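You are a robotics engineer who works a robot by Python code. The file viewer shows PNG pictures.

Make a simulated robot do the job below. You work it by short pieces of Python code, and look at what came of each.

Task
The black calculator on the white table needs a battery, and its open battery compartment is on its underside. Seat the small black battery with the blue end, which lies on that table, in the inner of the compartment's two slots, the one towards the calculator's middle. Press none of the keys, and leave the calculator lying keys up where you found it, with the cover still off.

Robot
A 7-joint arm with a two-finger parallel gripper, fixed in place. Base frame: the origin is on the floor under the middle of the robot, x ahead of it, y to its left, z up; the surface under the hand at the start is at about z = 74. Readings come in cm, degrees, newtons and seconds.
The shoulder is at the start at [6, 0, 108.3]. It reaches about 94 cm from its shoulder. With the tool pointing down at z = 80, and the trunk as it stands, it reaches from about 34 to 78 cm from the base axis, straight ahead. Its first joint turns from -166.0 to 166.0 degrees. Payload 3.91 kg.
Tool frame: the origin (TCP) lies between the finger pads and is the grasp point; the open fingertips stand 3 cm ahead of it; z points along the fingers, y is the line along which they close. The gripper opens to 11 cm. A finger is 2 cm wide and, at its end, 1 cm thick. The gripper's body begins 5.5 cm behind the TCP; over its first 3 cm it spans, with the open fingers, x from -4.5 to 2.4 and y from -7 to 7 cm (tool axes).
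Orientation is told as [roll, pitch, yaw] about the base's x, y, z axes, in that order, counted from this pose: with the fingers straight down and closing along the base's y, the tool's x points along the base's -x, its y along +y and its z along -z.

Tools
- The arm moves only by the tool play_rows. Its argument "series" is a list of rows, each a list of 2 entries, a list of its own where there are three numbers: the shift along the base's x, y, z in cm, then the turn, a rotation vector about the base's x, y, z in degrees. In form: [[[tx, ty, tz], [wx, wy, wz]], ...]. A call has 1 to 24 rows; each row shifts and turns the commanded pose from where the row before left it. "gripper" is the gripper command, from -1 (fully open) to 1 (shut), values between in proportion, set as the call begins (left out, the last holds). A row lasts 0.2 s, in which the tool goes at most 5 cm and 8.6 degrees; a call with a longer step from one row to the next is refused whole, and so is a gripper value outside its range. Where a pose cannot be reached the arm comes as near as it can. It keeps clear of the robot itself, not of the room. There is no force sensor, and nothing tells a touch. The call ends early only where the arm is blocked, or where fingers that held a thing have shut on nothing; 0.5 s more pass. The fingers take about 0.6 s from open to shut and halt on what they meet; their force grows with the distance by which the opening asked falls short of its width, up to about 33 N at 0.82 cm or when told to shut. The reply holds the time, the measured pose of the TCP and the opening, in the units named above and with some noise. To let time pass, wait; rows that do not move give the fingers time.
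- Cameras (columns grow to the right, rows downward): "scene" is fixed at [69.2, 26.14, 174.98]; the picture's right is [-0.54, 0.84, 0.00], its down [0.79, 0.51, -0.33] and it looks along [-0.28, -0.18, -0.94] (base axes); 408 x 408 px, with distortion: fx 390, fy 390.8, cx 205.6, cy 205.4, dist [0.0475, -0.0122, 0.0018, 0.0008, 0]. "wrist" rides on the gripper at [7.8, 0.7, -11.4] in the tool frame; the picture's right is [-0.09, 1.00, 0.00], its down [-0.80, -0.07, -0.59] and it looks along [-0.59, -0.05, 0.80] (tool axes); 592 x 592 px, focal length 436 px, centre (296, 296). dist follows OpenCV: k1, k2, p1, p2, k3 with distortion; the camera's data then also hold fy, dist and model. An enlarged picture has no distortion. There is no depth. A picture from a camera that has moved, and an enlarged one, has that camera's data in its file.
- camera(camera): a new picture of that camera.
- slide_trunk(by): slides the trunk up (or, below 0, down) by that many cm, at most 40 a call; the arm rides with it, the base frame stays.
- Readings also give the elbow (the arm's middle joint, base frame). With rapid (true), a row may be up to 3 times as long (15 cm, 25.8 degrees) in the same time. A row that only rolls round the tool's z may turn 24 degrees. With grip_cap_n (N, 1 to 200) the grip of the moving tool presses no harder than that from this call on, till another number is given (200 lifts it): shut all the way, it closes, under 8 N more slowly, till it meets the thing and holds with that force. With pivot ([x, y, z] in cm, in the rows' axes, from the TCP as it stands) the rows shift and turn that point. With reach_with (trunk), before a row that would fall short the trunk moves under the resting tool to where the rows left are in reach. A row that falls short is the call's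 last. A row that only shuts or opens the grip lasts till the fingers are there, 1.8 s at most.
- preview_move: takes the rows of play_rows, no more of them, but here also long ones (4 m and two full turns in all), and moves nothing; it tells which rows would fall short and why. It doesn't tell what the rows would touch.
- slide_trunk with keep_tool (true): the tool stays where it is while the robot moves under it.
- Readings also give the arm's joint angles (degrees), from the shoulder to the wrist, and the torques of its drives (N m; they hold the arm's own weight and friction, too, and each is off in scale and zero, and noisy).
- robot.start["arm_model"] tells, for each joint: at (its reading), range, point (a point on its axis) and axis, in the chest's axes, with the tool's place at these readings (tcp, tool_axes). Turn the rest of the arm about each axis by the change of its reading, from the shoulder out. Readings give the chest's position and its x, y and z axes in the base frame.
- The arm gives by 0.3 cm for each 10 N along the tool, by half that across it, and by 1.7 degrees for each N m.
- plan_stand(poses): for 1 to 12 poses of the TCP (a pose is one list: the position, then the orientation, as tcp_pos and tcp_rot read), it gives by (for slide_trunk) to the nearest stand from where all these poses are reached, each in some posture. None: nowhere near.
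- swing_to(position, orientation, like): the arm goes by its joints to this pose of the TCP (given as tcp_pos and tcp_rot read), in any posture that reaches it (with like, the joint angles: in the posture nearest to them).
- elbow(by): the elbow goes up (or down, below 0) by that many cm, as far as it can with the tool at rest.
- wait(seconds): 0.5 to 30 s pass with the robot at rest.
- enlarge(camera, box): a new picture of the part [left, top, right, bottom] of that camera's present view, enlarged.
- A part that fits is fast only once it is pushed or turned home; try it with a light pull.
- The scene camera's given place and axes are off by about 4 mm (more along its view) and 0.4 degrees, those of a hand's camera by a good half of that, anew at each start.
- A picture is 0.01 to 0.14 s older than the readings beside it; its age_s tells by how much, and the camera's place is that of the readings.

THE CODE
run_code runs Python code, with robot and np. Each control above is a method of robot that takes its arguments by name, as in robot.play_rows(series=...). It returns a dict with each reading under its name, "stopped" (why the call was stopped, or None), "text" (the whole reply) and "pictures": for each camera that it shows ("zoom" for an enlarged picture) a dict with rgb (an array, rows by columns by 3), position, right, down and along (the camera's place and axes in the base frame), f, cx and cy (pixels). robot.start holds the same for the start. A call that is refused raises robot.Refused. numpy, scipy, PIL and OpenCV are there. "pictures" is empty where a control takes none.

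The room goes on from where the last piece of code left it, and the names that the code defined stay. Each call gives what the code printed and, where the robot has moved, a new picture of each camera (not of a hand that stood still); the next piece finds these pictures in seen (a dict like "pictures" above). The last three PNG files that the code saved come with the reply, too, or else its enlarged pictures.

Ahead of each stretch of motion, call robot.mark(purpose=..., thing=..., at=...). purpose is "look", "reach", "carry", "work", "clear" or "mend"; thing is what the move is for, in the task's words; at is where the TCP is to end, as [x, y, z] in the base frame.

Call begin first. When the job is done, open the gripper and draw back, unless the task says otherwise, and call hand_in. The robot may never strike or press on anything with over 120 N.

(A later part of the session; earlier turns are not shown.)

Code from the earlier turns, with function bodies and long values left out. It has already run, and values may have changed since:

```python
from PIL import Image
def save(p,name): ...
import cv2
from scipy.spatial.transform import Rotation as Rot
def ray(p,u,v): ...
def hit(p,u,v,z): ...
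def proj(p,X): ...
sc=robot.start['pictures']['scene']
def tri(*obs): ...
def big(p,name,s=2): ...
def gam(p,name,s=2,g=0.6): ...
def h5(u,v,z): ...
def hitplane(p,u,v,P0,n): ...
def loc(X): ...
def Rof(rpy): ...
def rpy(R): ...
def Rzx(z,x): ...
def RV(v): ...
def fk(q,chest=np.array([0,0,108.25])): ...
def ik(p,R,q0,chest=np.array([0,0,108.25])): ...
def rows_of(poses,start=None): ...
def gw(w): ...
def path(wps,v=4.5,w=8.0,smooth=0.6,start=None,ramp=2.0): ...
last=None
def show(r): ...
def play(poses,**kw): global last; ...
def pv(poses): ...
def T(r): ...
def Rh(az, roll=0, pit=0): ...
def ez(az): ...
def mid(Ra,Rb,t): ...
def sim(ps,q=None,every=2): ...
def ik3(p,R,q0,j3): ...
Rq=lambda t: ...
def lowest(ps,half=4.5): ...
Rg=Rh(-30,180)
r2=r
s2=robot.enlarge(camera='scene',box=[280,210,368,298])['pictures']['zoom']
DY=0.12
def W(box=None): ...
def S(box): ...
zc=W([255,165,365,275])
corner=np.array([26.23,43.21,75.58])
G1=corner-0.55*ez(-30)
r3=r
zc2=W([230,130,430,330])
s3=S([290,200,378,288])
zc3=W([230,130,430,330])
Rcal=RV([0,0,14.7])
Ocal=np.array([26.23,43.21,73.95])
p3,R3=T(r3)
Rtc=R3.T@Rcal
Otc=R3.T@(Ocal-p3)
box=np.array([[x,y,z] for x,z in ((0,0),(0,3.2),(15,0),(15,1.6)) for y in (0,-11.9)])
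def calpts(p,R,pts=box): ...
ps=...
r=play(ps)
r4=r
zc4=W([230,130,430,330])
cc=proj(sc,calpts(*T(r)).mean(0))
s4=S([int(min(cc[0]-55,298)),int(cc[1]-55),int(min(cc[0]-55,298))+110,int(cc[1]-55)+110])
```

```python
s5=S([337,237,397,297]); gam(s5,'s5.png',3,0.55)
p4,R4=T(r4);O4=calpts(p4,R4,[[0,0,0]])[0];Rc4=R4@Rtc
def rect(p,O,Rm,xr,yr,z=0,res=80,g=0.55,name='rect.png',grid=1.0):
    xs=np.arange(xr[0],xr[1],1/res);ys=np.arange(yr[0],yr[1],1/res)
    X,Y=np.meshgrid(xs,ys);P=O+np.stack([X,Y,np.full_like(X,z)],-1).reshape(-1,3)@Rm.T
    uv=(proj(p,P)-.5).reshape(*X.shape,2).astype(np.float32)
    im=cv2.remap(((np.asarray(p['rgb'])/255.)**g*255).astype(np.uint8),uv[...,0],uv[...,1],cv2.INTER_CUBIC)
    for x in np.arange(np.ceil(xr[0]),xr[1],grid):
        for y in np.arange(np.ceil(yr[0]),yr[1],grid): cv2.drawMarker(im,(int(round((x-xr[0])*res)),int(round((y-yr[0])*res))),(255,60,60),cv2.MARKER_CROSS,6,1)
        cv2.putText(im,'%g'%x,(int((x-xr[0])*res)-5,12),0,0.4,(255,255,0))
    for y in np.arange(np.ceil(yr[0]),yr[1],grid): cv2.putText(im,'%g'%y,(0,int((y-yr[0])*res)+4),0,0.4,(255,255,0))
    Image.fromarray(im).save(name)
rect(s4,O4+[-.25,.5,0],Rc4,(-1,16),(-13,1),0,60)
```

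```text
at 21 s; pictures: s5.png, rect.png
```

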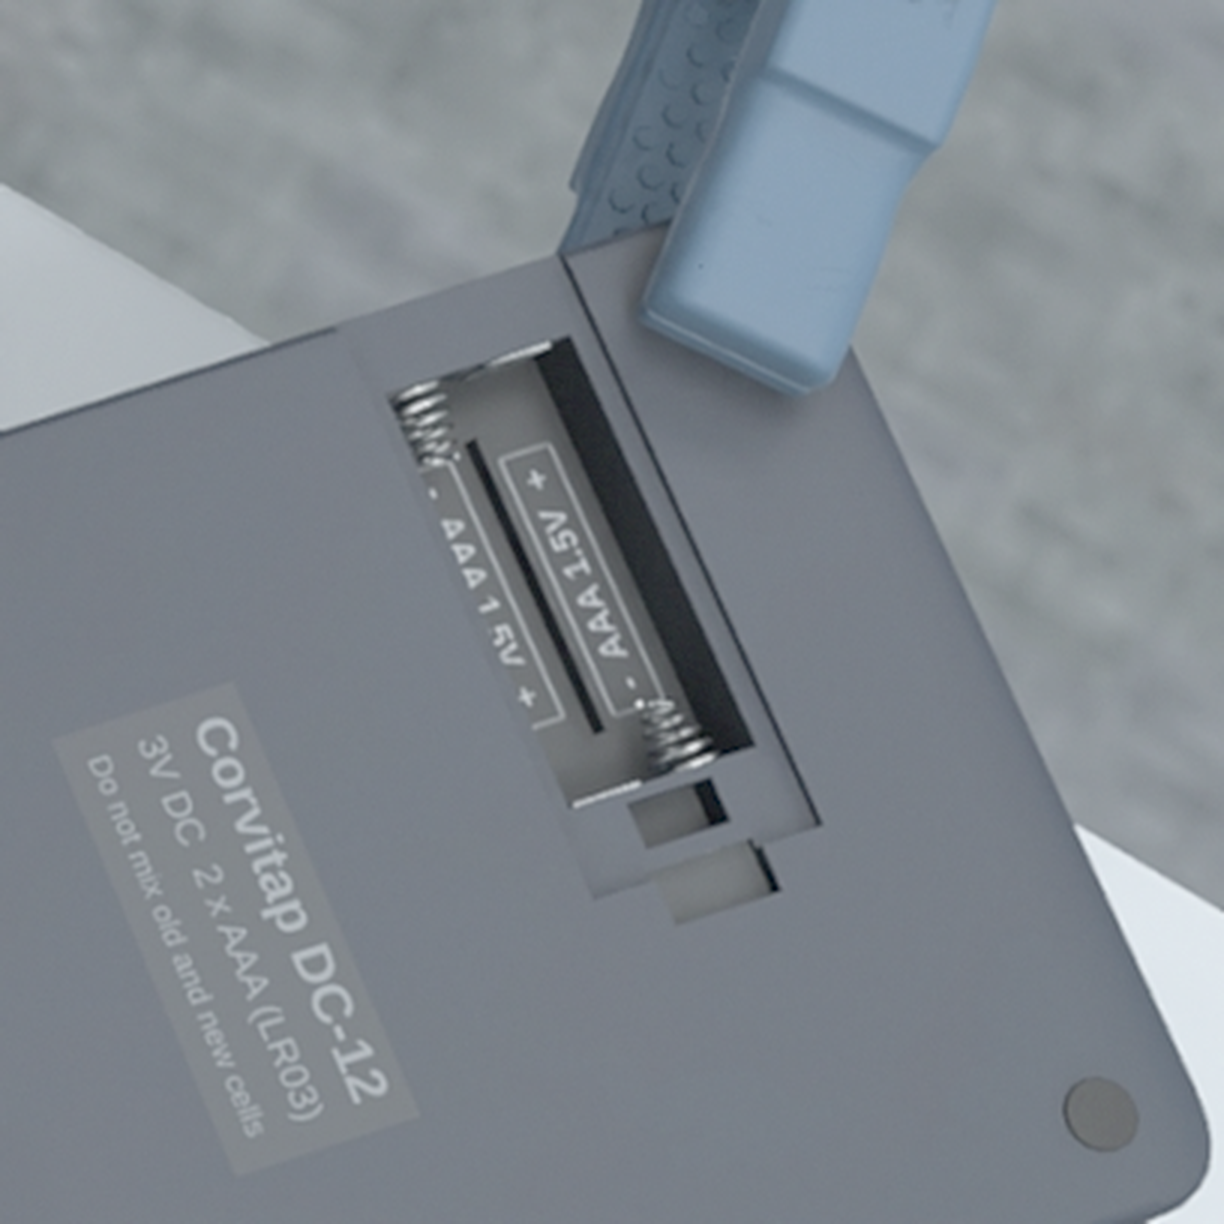

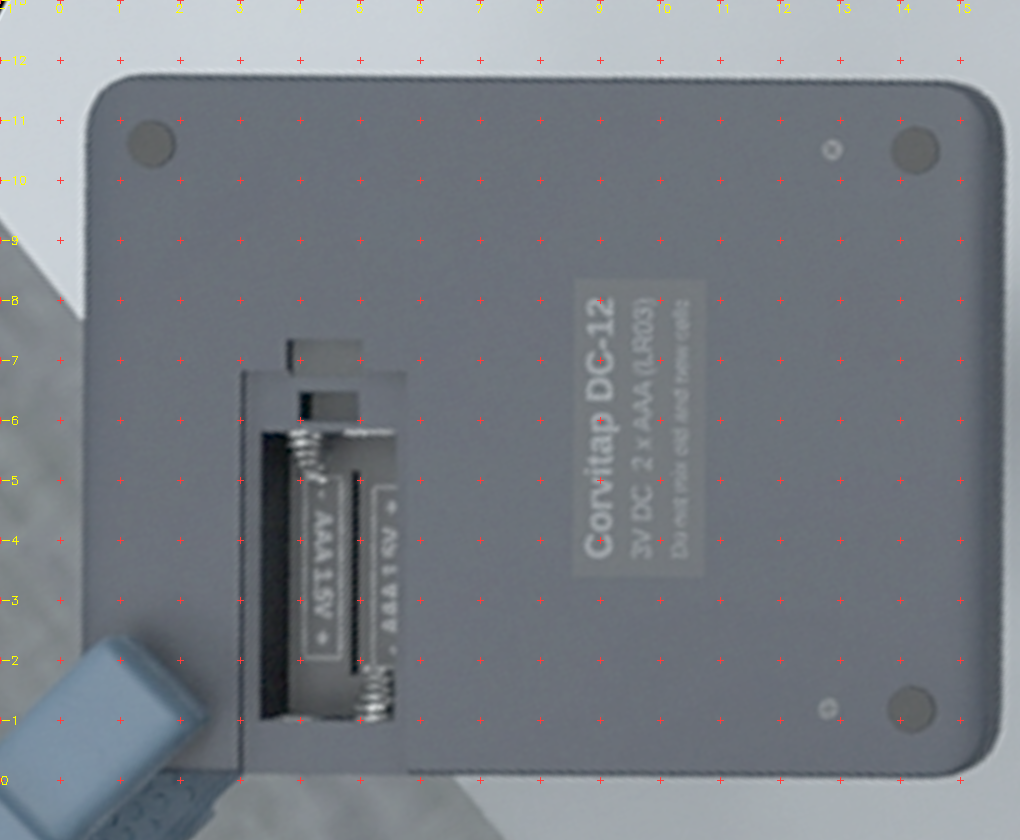

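```python
for uv in [(990,50),(1005,200),(1015,320)]: print('edge',hit(zc3,uv[0]/2,uv[1]/2,73.97),hit(zc3,uv[0]/2,uv[1]/2,73.82))
for uv in [(933,10),(968,650)]: print('bot',hitplane(zc2,uv[0]/2,uv[1]/2,np.array([30.7,0,0]),np.array([1,0,0])))
for uv in [(566,1100),(572,1180)]: print('far',hitplane(zc2,uv[0]/2,uv[1]/2,np.array([99.7,0,0]),np.array([1,0,0])))
for uv in [(630,50),(655,430)]: print('far',hitplane(zc3,uv[0]/2,uv[1]/2,np.array([99.7,0,0]),np.array([1,0,0])))
for uv in [(860,760),(888,1180),(925,1180)]: print('near',hitplane(zc,uv[0]/2,uv[1]/2,np.array([30.7,0,0]),np.array([1,0,0])))
def cl(X): return (X-Ocal)@Rcal
for yy in (0,-0.15,-0.3):
    print(yy)
    for n,uv in [('top',(120,452)),('s1',(250,533)),('s2',(370,607)),('s3',(465,668)),('knee',(503,712)),('deck',(570,897)),('front',(632,1070)),('seamf',(729,1085)),('seam',(735,800)),('seamb',(742,420)),('rec1',(810,543)),('rec2',(799,716)),('botf',(800,1040)),('botb',(850,450))]:
        print('  ',n,cl(hitplane(zc,uv[0]/2,uv[1]/2,Ocal+Rcal@[0,yy,0],Rcal[:,1])))
    for n,uv in [('on',(490,720)),('ce',(513,780)),('sq',(535,838)),('=',(577,940))]:
        print('  ',n,cl(hitplane(zc,uv[0]/2,uv[1]/2,Ocal+Rcal@[0,yy-0.85,0],Rcal[:,1])))
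rect(s2,Ocal+[-.25,.5,0],Rcal,(-1,16),(-13,1),1.9,60)
im=(np.asarray(zc['rgb'])[320:560,200:440]/255.)**.55*255
Image.fromarray(im.astype(np.uint8)).resize((1200,1200),Image.BICUBIC).save('k.png')
```

```text
edge [42.66 35.85 73.97] [43.43 35.68 73.82]
edge [42.25 37.57 73.97] [43.   37.45 73.82]
edge [42.03 38.92 73.97] [42.78 38.83 73.82]
bot [30.7  38.03 71.42]
bot [30.7  42.52 71.41]
far [99.7  56.78 73.87]
far [99.7  59.59 73.86]
far [99.7  22.25 74.38]
far [99.7  34.48 74.38]
near [30.7  44.83 73.87]
near [30.7  46.97 73.88]
near [30.7  46.98 73.69]
0
   top [0.61 0.   3.13]
   s1 [1.77 0.   2.7 ]
   s2 [2.96 0.   2.25]
   s3 [4.03 0.   1.86]
   knee [ 4.83 -0.    1.71]
   deck [8.68 0.   1.52]
   front [13.58  0.    1.27]
   seamf [14.32 -0.    0.59]
   seam [6.85 0.   0.53]
   seamb [ 0.86 -0.    0.48]
   rec1 [2.56 0.   0.17]
   rec2 [5.33 0.   0.19]
   botf [13.04  0.    0.1 ]
   botb [ 1.35 -0.    0.01]
   on [ 7.78 -0.85  1.89]
   ce [ 9.06 -0.85  1.82]
   sq [10.42 -0.85  1.74]
   = [13.15 -0.85  1.58]
-0.15
   top [ 1.01 -0.15  3.17]
   s1 [ 2.2  -0.15  2.73]
   s2 [ 3.42 -0.15  2.28]
   s3 [ 4.51 -0.15  1.88]
   knee [ 5.33 -0.15  1.73]
   deck [ 9.26 -0.15  1.53]
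   front [14.26 -0.15  1.27]
   seamf [15.02 -0.15  0.59]
   seam [ 7.39 -0.15  0.52]
   seamb [ 1.27 -0.15  0.47]
   rec1 [ 3.01 -0.15  0.15]
   rec2 [ 5.84 -0.15  0.18]
   botf [13.71 -0.15  0.08]
   botb [ 1.77 -0.15 -0.01]
   on [ 8.28 -1.    1.9 ]
   ce [ 9.59 -1.    1.83]
   sq [10.97 -1.    1.76]
   = [13.75 -1.    1.59]
-0.3
   top [ 1.42 -0.3   3.22]
   s1 [ 2.64 -0.3   2.77]
   s2 [ 3.87 -0.3   2.3 ]
   s3 [ 4.99 -0.3   1.9 ]
   knee [ 5.82 -0.3   1.75]
   deck [ 9.84 -0.3   1.54]
   front [14.95 -0.3   1.28]
   seamf [15.72 -0.3   0.58]
   seam [ 7.93 -0.3   0.51]
   seamb [ 1.69 -0.3   0.46]
   rec1 [ 3.46 -0.3   0.14]
   rec2 [ 6.35 -0.3   0.16]
   botf [14.39 -0.3   0.07]
   botb [ 2.2  -0.3  -0.03]
   on [ 8.78 -1.15  1.92]
   ce [10.11 -1.15  1.85]
   sq [11.52 -1.15  1.77]
   = [14.36 -1.15  1.6 ]
at 21 s; pictures: rect.png, k.png
```

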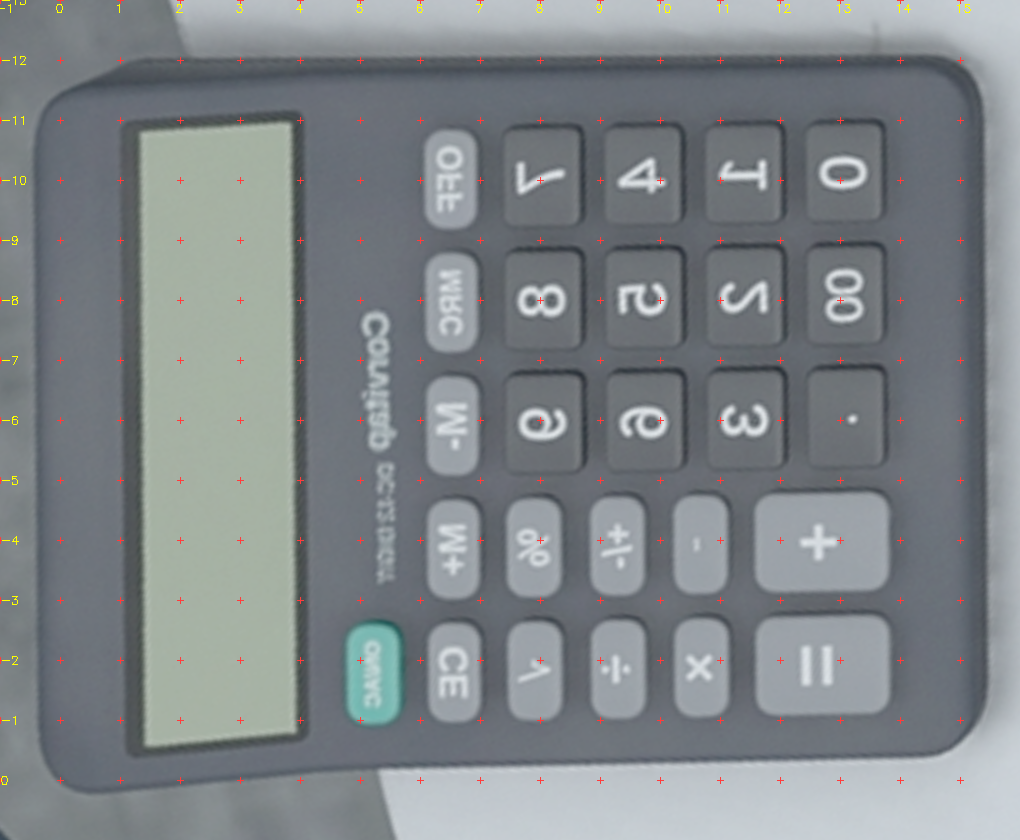

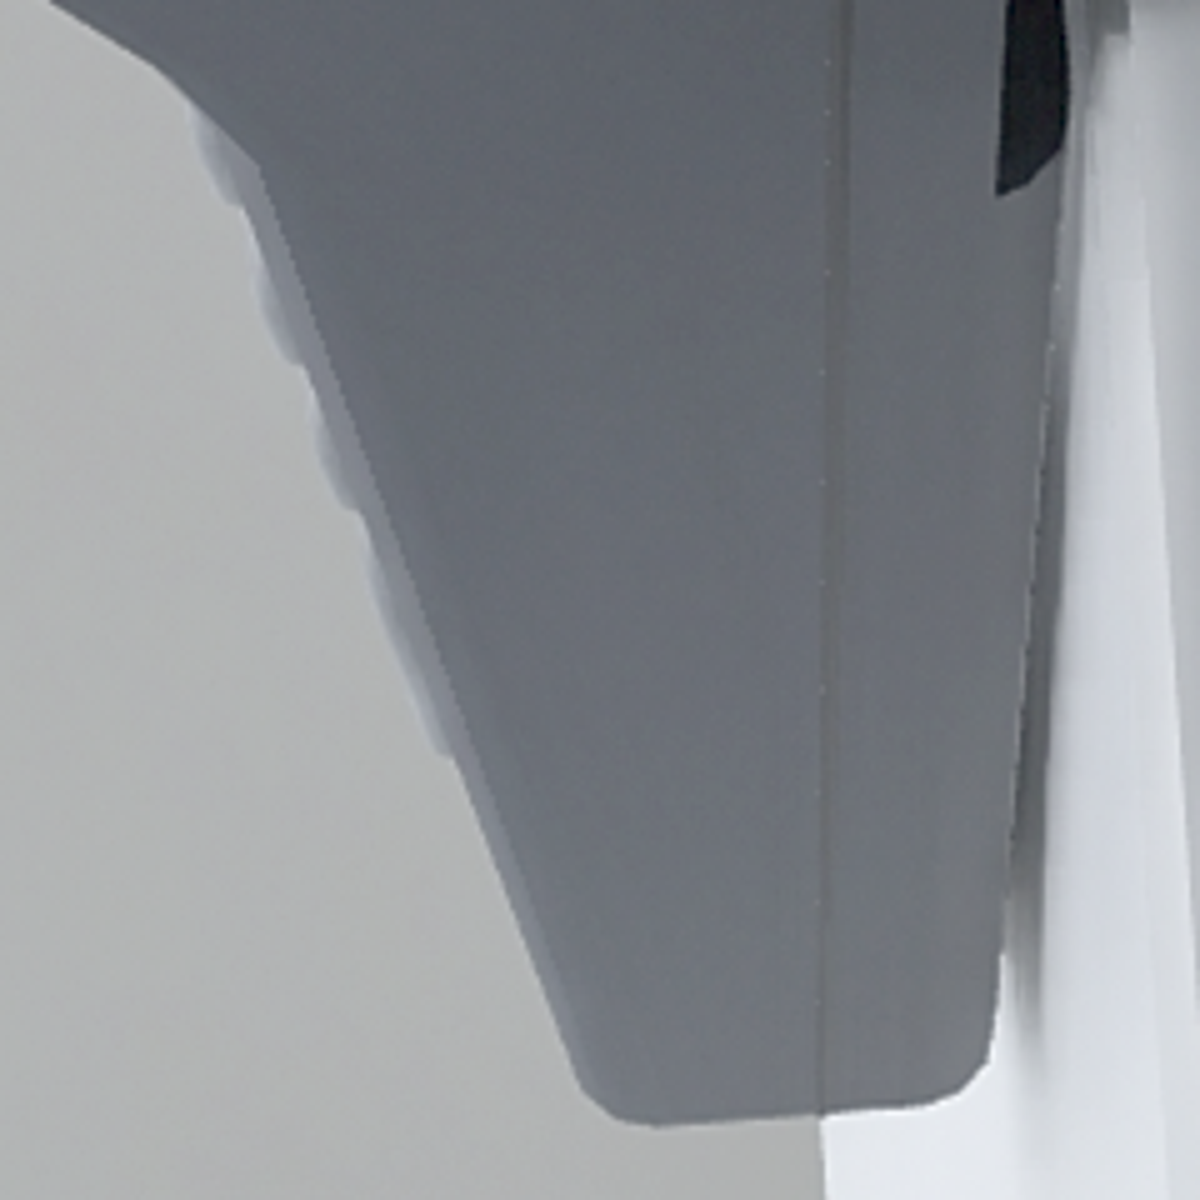

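```python
def place_pose(ex,tz,s,zs,tilt,yc,yaw=0,roll=0):
    Rc_=RV([0,0,yaw])@RV([roll,0,0])@RV([0,tilt,0])@np.diag([1.,-1,-1])
    O=np.array([ex,yc,tz])-Rc_@[0.35+s,0,zs]
    R=Rc_@Rtc.T;return O-R@Otc,R
Pp,Rpl=place_pose(30.8,73.9,2.8,2.46,4.2,49.5,yaw=0.4)
print(Pp,rpy(Rpl))
ps=path([(Pp+[0,0,2.5],Rpl)],v=2.5,w=6);pv(ps+[(Pp,Rpl),(Pp-5*Rpl[:,2],Rpl)]);q=sim(ps,every=4)
robot.mark(purpose='carry',thing='black calculator',at=Pp.tolist())
r=play(ps)
def W(box=None,n=10):
    p=dict(robot.camera(camera='wrist')['pictures']['wrist'] if box is None else robot.enlarge(camera='wrist',box=box)['pictures']['zoom'])
    global _wc
    if '_wc' not in globals() or _wc[0]!=last['clock']:
        L=[robot.camera(camera='wrist')['pictures']['wrist'] for _ in range(n)]
        _wc=(last['clock'],{k:np.mean([l[k] for l in L],0) for k in ('position','right','down','along')},{k:np.std([l[k] for l in L],0) for k in ('position','along')})
    p.update(_wc[1]);p['position']=p['position']+DY*p['right'];return p
w5=W();gam(w5,'w5.png',2,0.7);print({k:v.tolist() for k,v in _wc[2].items()})
s6=S([318,236,408,326]); gam(s6,'s6.png',2,0.6)
```

```text
[27.23 49.18 75.06] [ 86.81   3.25 -44.99]
11 every row is in reach
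0 [29.9  47.08 84.73] [-104.   71.  -22.  105.  -88.   69.  -96.] 0.0 elb [ -2.  36. 117.] wr [10. 45. 85.]
4 [28.41 48.24 80.75] [-107.   76.  -24.  112. -112.   68.  -74.] 0.0 elb [ -4.  37. 114.] wr [10. 39. 81.]
8 [27.23 49.18 77.56] [-107.   83.  -26.  114. -130.   75.  -59.] 0.0 elb [ -3.  37. 110.] wr [13. 35. 79.]
t 22.8 pos [27.02, 49.13, 77.65] rot [86.6, 3.0, -45.0] w 3.13 stop None
  cmd [27.23 49.18 77.56] [ 86.81   3.25 -44.99] q [-108.6, 83.1, -27.9, 114.7, -129.9, 73.2, -57.3] tau [0.47, -26.57, -8.07, 0.8, 0.54, 1.88, -0.3] chest 108.14
{'position': [0.0, 0.0, 1.4210854715202004e-14], 'along': [0.0, 0.0, 2.7755575615628914e-17]}
at 23 s; pictures: scene, wrist, w5.png, s6.png
```

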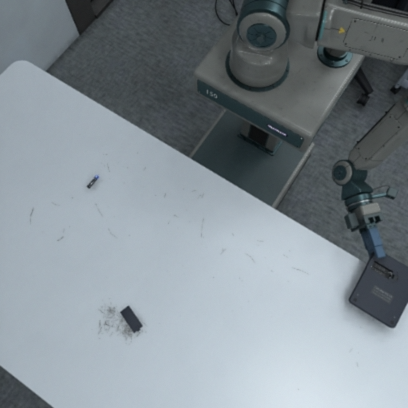

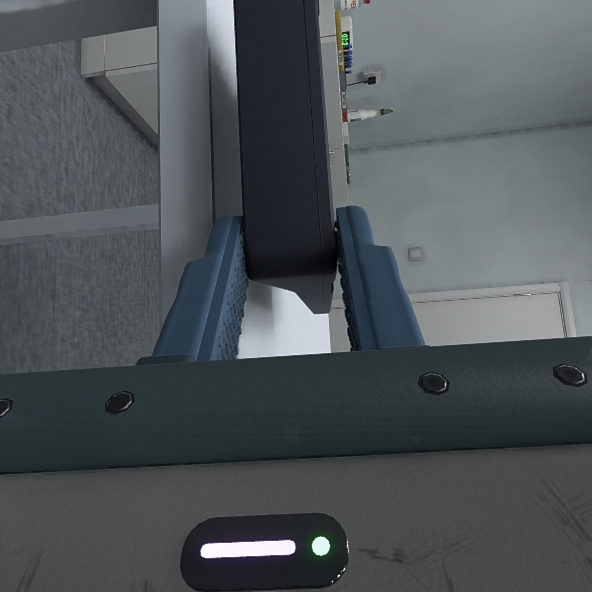

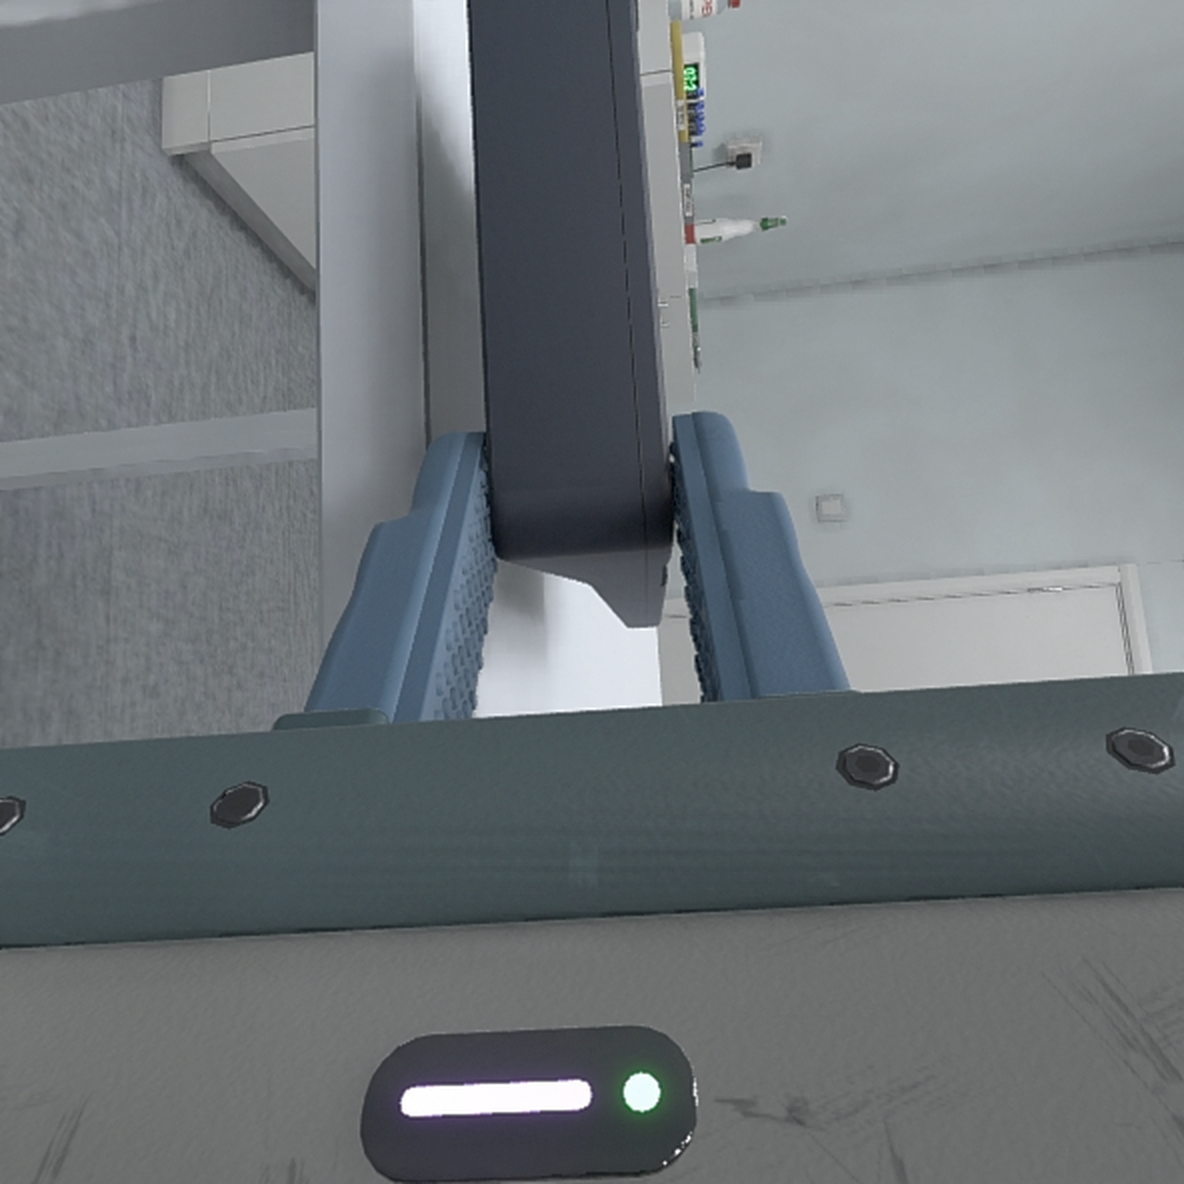

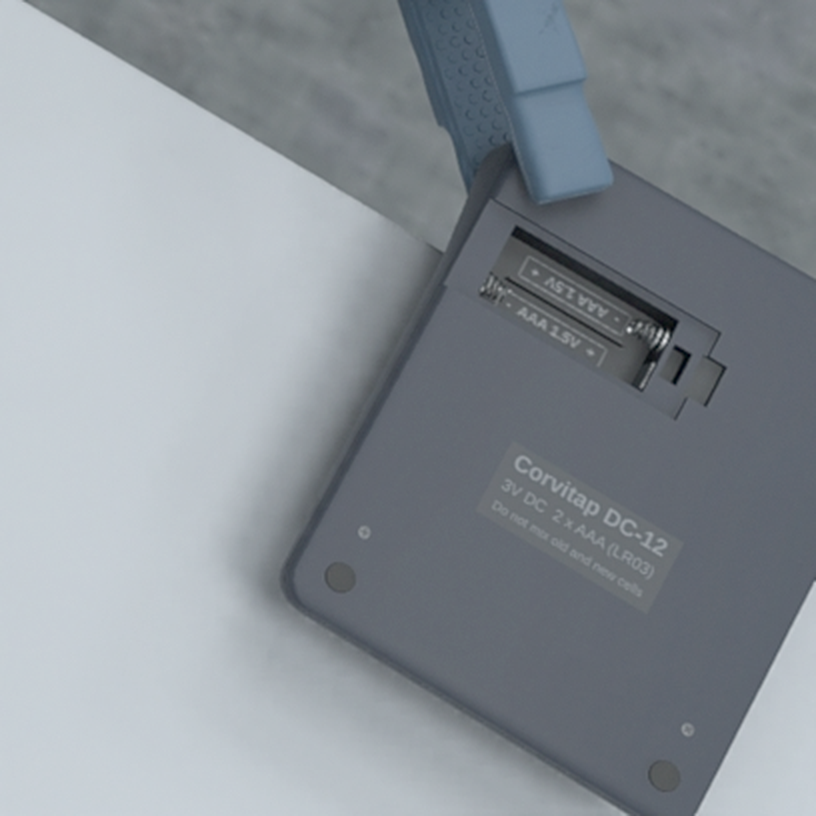

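```python
def W(box=None):
    p=dict(robot.camera(camera='wrist')['pictures']['wrist'] if box is None else robot.enlarge(camera='wrist',box=box)['pictures']['zoom'])
    p['position']=p['position']+DY*p['right'];return p
r5=r;p5,R5=T(r5);a,b,_=fk(r['joint angles']);print(a,rpy(b))
for rr in (r2,r3,r4): a,b,_=fk(rr['joint angles']);print(a-rr['tcp_pos'],Rot.from_matrix(b@T(rr)[1].T).as_rotvec(degrees=True))
ze=W([140,80,260,200]);gam(ze,'ze.png',1.5,0.8)
for uv in [(415,50),(423,350),(316,150),(321,600)]: print(uv,hitplane(w5,uv[0]/2,uv[1]/2,np.array([30.55,0,0]),np.array([1,0,0])))
for uv in [(658,640),(662,700)]: print('far',hitplane(w5,uv[0]/2,uv[1]/2,np.array([99.7,0,0]),np.array([1,0,0])))
for uv in [(100,47),(430,243)]: print('edge',hit(s6,uv[0]/2,uv[1]/2,73.8))
for x in (1,-1): print(p5+R5@[x,1.65,3],proj(s6,p5+R5@[x,1.65,3]+[-.25,.5,0])*2)
rect(s6,calpts(p5,R5,[[0,0,0]])[0]+[-.25,.5,0],R5@Rtc,(-1,16),(-13,1),0,60)
rect(s3,Ocal+[-.25,.5,0],Rcal,(-2,8),(-8,2),3.2,80,name='rect2.png')
```

```text
[27.14 49.02 77.63] [ 86.46   2.94 -44.92]
[-0.12  0.03  0.06] [ 0.02 -0.04 -0.13]
[-0.05  0.01  0.05] [-0.03  0.12 -0.02]
[ 0.08 -0.09 -0.01] [0.09 0.09 0.06]
(415, 50) [30.55 61.84 73.84]
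(423, 350) [30.55 54.68 73.84]
(316, 150) [30.55 59.73 71.47]
(321, 600) [30.55 49.46 71.51]
far [99.7  54.69 74.18]
far [99.7  48.78 74.18]
edge [30.33 39.69 73.8 ]
edge [30.37 50.23 73.8 ]
[28.56 51.97 79.17] [613.48 186.43]
[29.97 50.56 79.06] [542.32 202.52]
at 23 s; pictures: ze.png, rect.png, rect2.png
```

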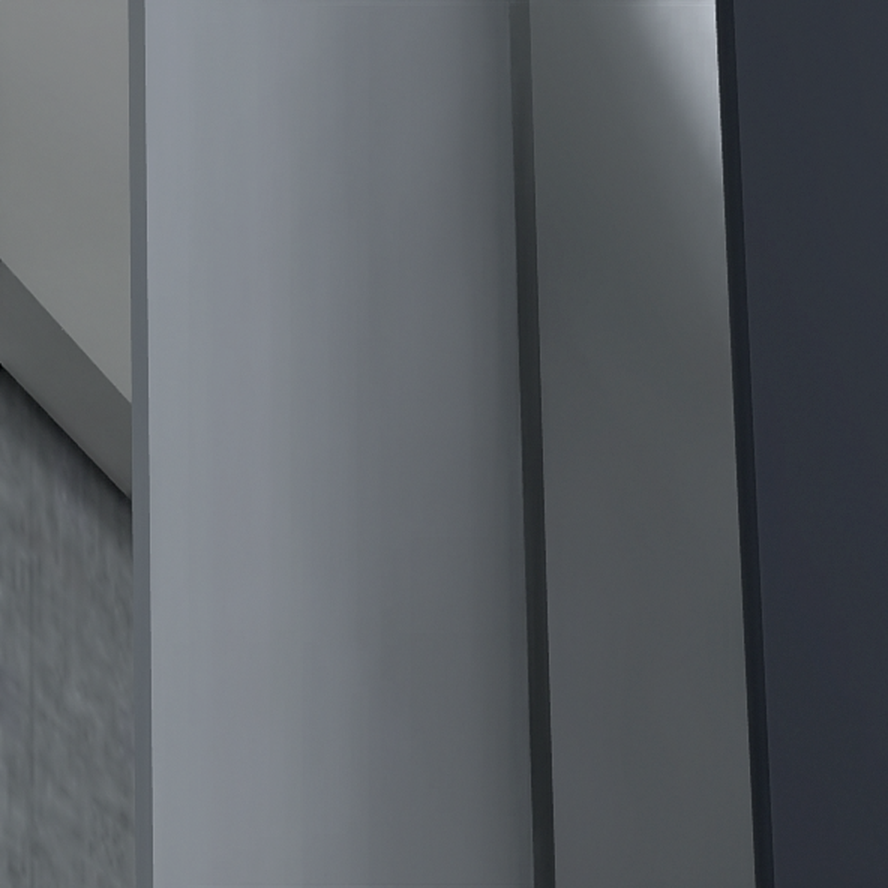

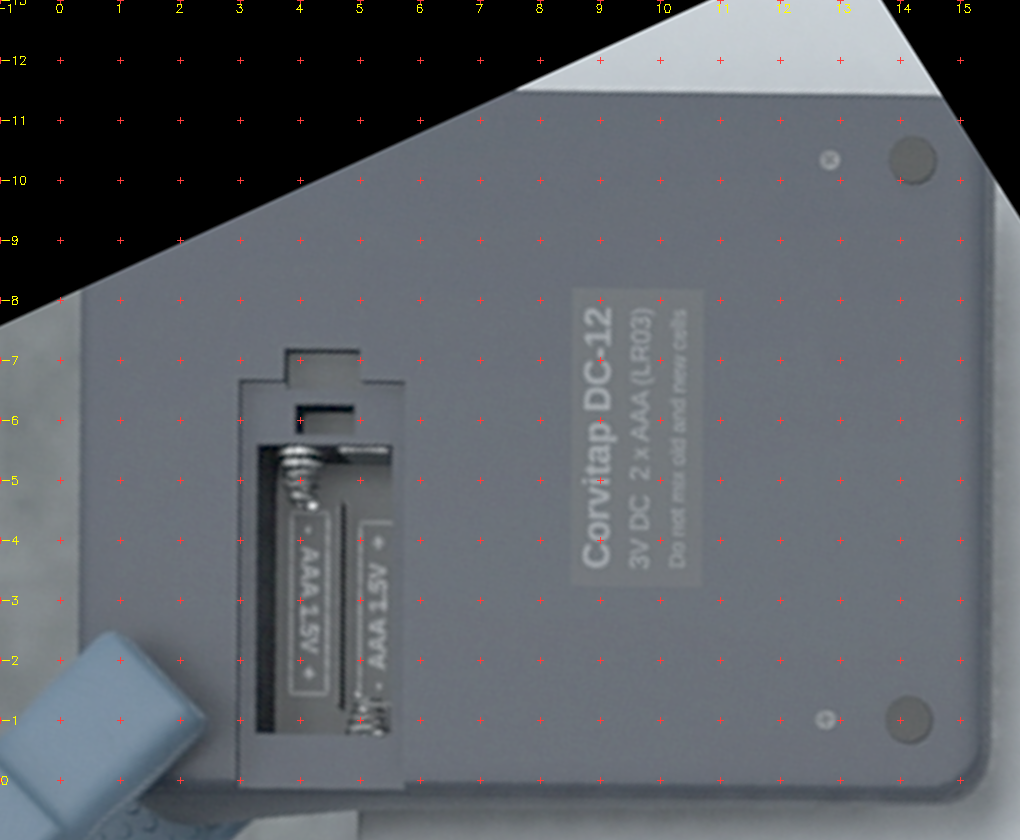

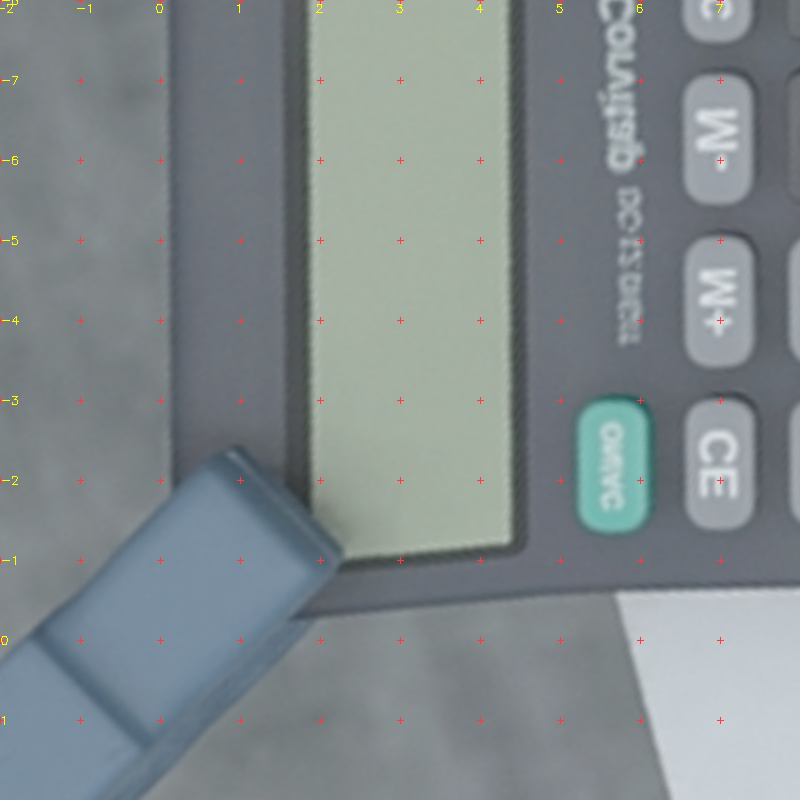

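```python
zt=W([220,0,340,120]);gam(zt,'zt.png',1.5,0.6)
# features of the held calculator, in the tool frame
def totool(X,r): p,R=T(r);return (X-p)@R
O5=calpts(p5,R5,[[0.3,-0.05,0]])[0];Rc5=R5@Rtc
zc5=W([230,130,430,330])
F={}
for n,uv in [('ridge_a',(76,500)),('ridge_b',(55,5)),('seam_a',(527,500)),('seam_b',(491,5))]: F[n]=hitplane(zc5,uv[0]/2,uv[1]/2,O5+Rc5[:,0]*(.4 if n[0]=='r' else 0),Rc5[:,0])
for n,uv in [('ridge_c',(468,5)),('seam_c',(606,5))]: F[n]=hitplane(w5,uv[0]/2,uv[1]/2,O5+Rc5[:,0]*(.4 if n[0]=='r' else 0),Rc5[:,0])
for n,uv,s in [('knee',(392,968),4.9),('front',(492,1084),13.9),('seamf',(551,1087),14.2)]: F[n]=hitplane(zc5,uv[0]/2,uv[1]/2,O5+Rc5[:,0]*s,Rc5[:,0])
for n in F: print(n,F[n],(F[n]-O5)@Rc5)
```

```text
ridge_a [28.07 51.87 75.78] [ 0.4  -2.4   3.35]
ridge_b [28.05 55.05 75.77] [ 0.4  -5.58  3.34]
seam_a [27.87 51.52 78.49] [-0.   -2.03  0.66]
seam_b [27.85 54.58 78.47] [ 0.   -5.09  0.66]
ridge_c [28.01 60.33 75.76] [  0.4  -10.85   3.31]
seam_c [27.81 59.65 78.41] [  0.   -10.16   0.69]
knee [32.68 49.64 76.91] [ 4.9  -0.13  1.9 ]
front [41.69 49.73 76.74] [13.9  -0.15  1.41]
seamf [42.04 49.69 77.36] [14.2  -0.11  0.77]
at 23 s; pictures: zt.png
```

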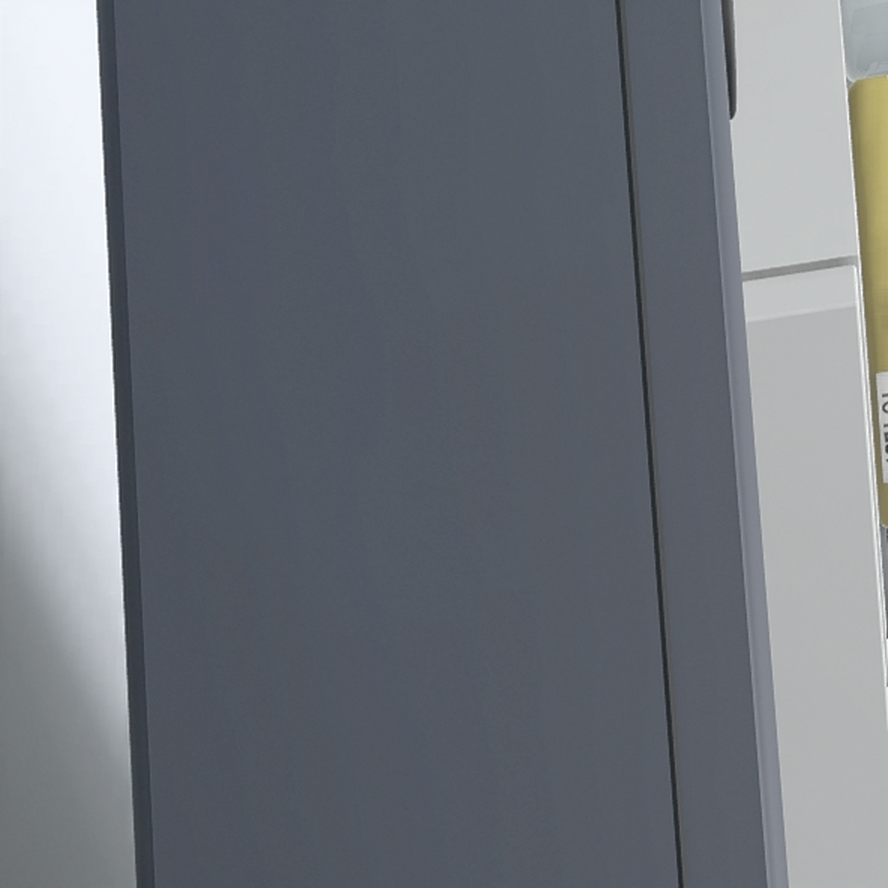

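```python
r=play(path([([27.2,49.18,75.45],Rpl)],v=0.8))
def check(r):
    p,R=T(r);O=calpts(p,R,[[0.3,-0.05,0]])[0];Rc_=R@Rtc
    z=W([230,130,430,330]);w=W()
    for n,uv,s in [('ridge_a',(76,500),.4),('ridge_b',(55,5),.4),('knee',(392,968),4.9),('front',(492,1084),13.9)]: print(n,hitplane(z,uv[0]/2,uv[1]/2,O+Rc_[:,0]*s,Rc_[:,0]))
    gam(z,'zc.png',2,0.6);gam(w,'w.png',2,0.7);print('fk',fk(r['joint angles'])[0],rpy(fk(r['joint angles'])[1]));return z,w
zc6,w6=check(r)
```

```text
t 24.3 pos [27.15, 49.18, 75.41] rot [86.9, 3.4, -45.0] w 3.13 stop None
  cmd [27.2  49.18 75.45] [ 86.81   3.25 -44.99] q [-107.9, 86.1, -26.8, 111.5, -128.4, 73.9, -57.5] tau [0.3, -26.52, -7.68, 1.19, 0.47, 1.83, -0.23] chest 108.14
ridge_a [28.2  51.84 73.61]
ridge_b [28.18 55.04 73.63]
knee [32.81 49.57 74.73]
front [41.83 49.63 74.57]
fk [27.11 49.16 75.5 ] [ 86.85   3.4  -44.95]
at 24 s; pictures: scene, wrist, zc.png, w.png
```

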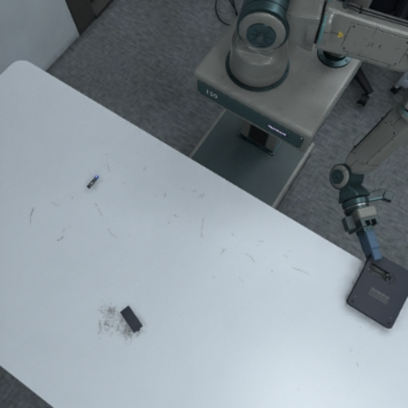

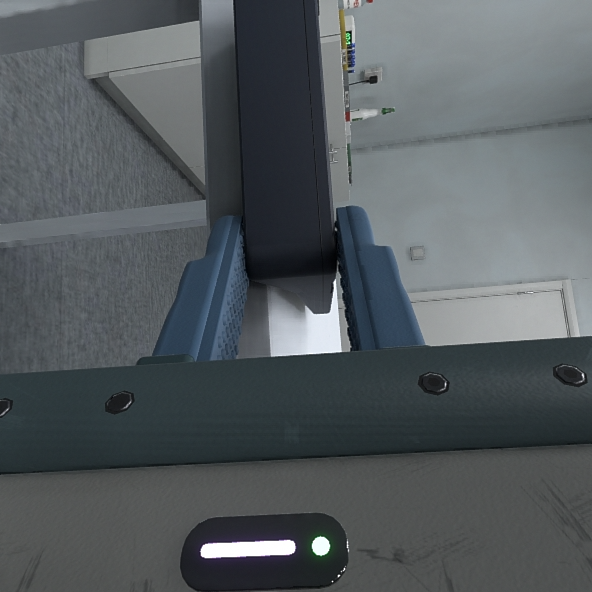

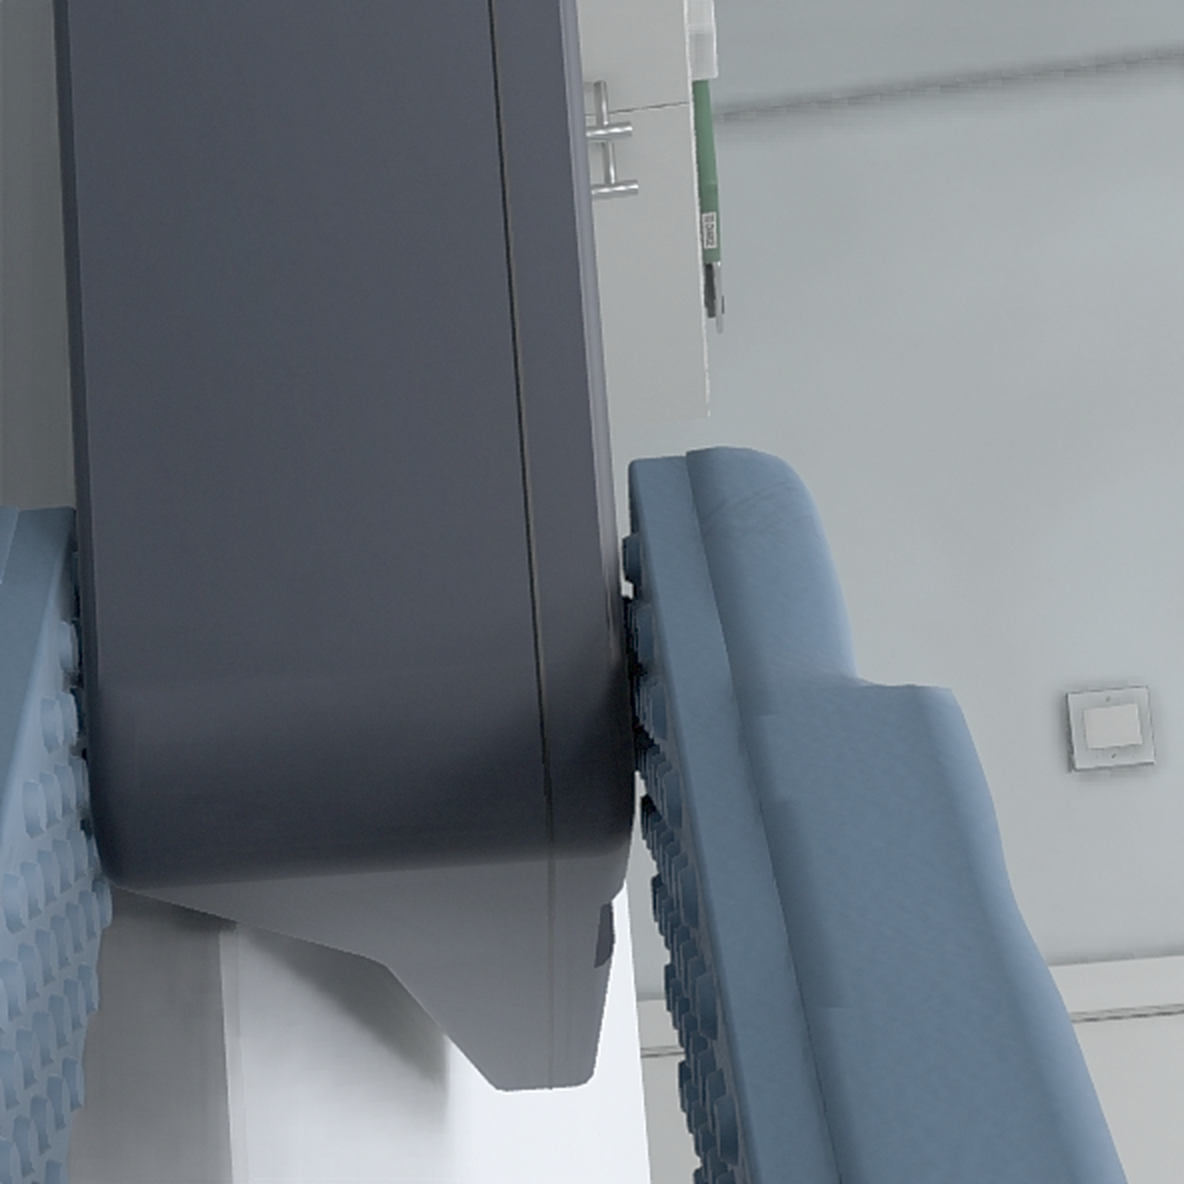

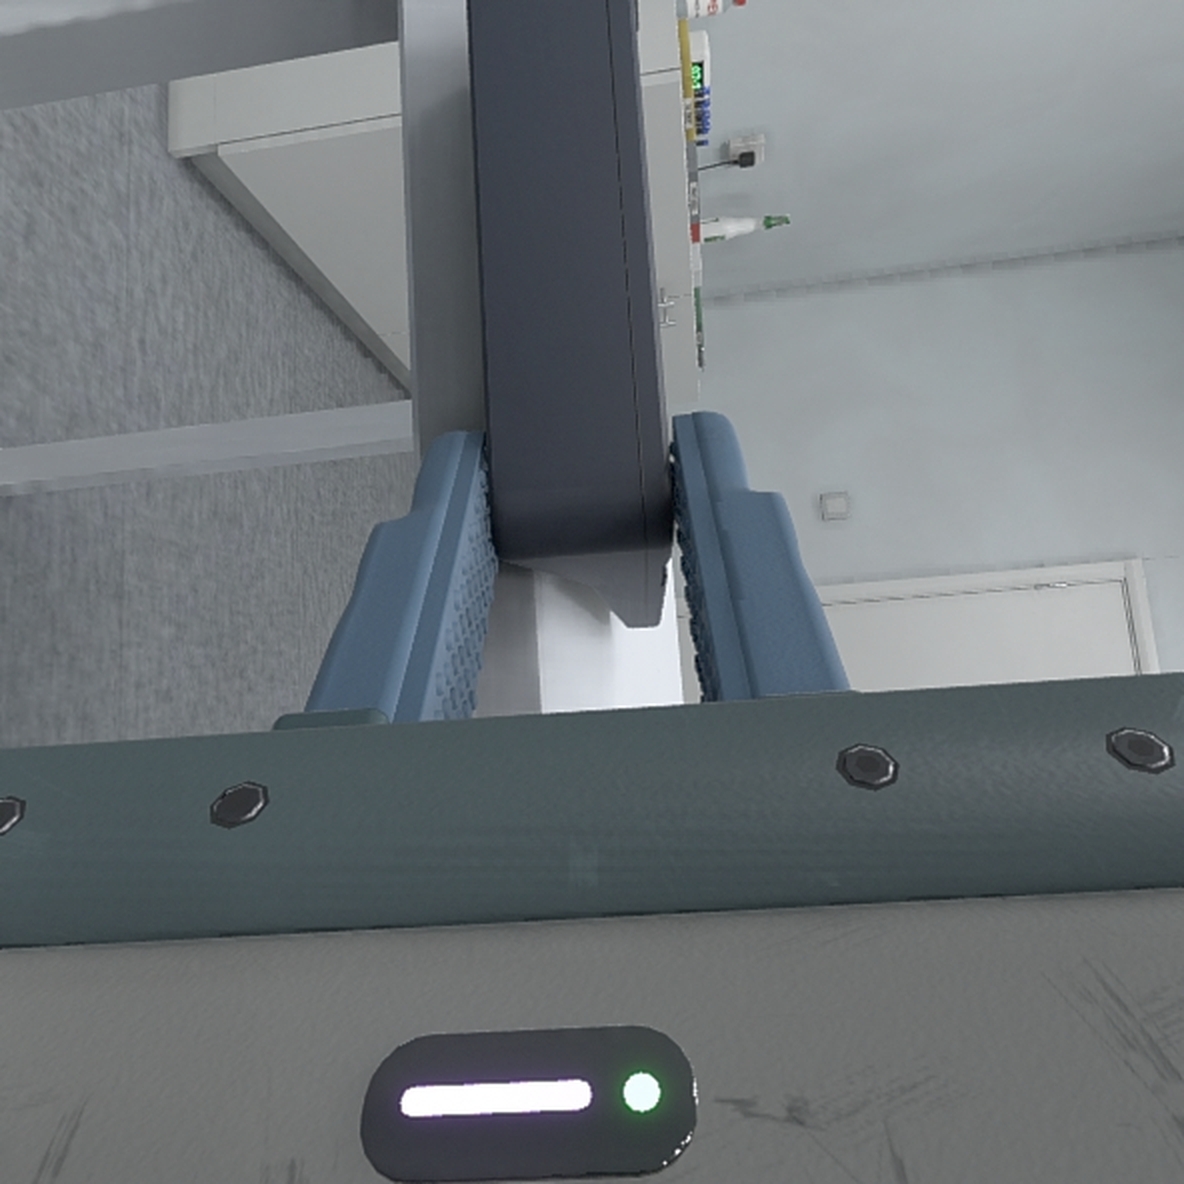

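```python
for uv in [(236,940),(247,1180)]: print(hitplane(zc6,uv[0]/2,uv[1]/2,np.array([30.65,0,0]),np.array([1,0,0])))
r=play(path([([27.2,49.18,75.2],Rpl)],v=0.15,ramp=1))
zc7,w7=check(r)
```

```text
[30.65 49.51 73.96]
[30.65 47.87 73.95]
t 24.9 pos [26.94, 49.24, 75.26] rot [86.9, 3.3, -44.8] w 3.13 stop None
  cmd [27.2  49.18 75.2 ] [ 86.81   3.25 -44.99] q [-108.0, 86.3, -26.7, 111.3, -128.2, 74.0, -57.6] tau [0.21, -26.19, -7.4, 1.25, 0.66, 1.95, -0.29] chest 108.14
ridge_a [27.98 51.97 73.41]
ridge_b [27.95 55.17 73.43]
knee [32.6  49.7  74.54]
front [41.61 49.77 74.37]
fk [26.98 49.19 75.37] [ 86.94   3.38 -44.86]
at 25 s; pictures: scene, wrist, zc.png, w.png
```

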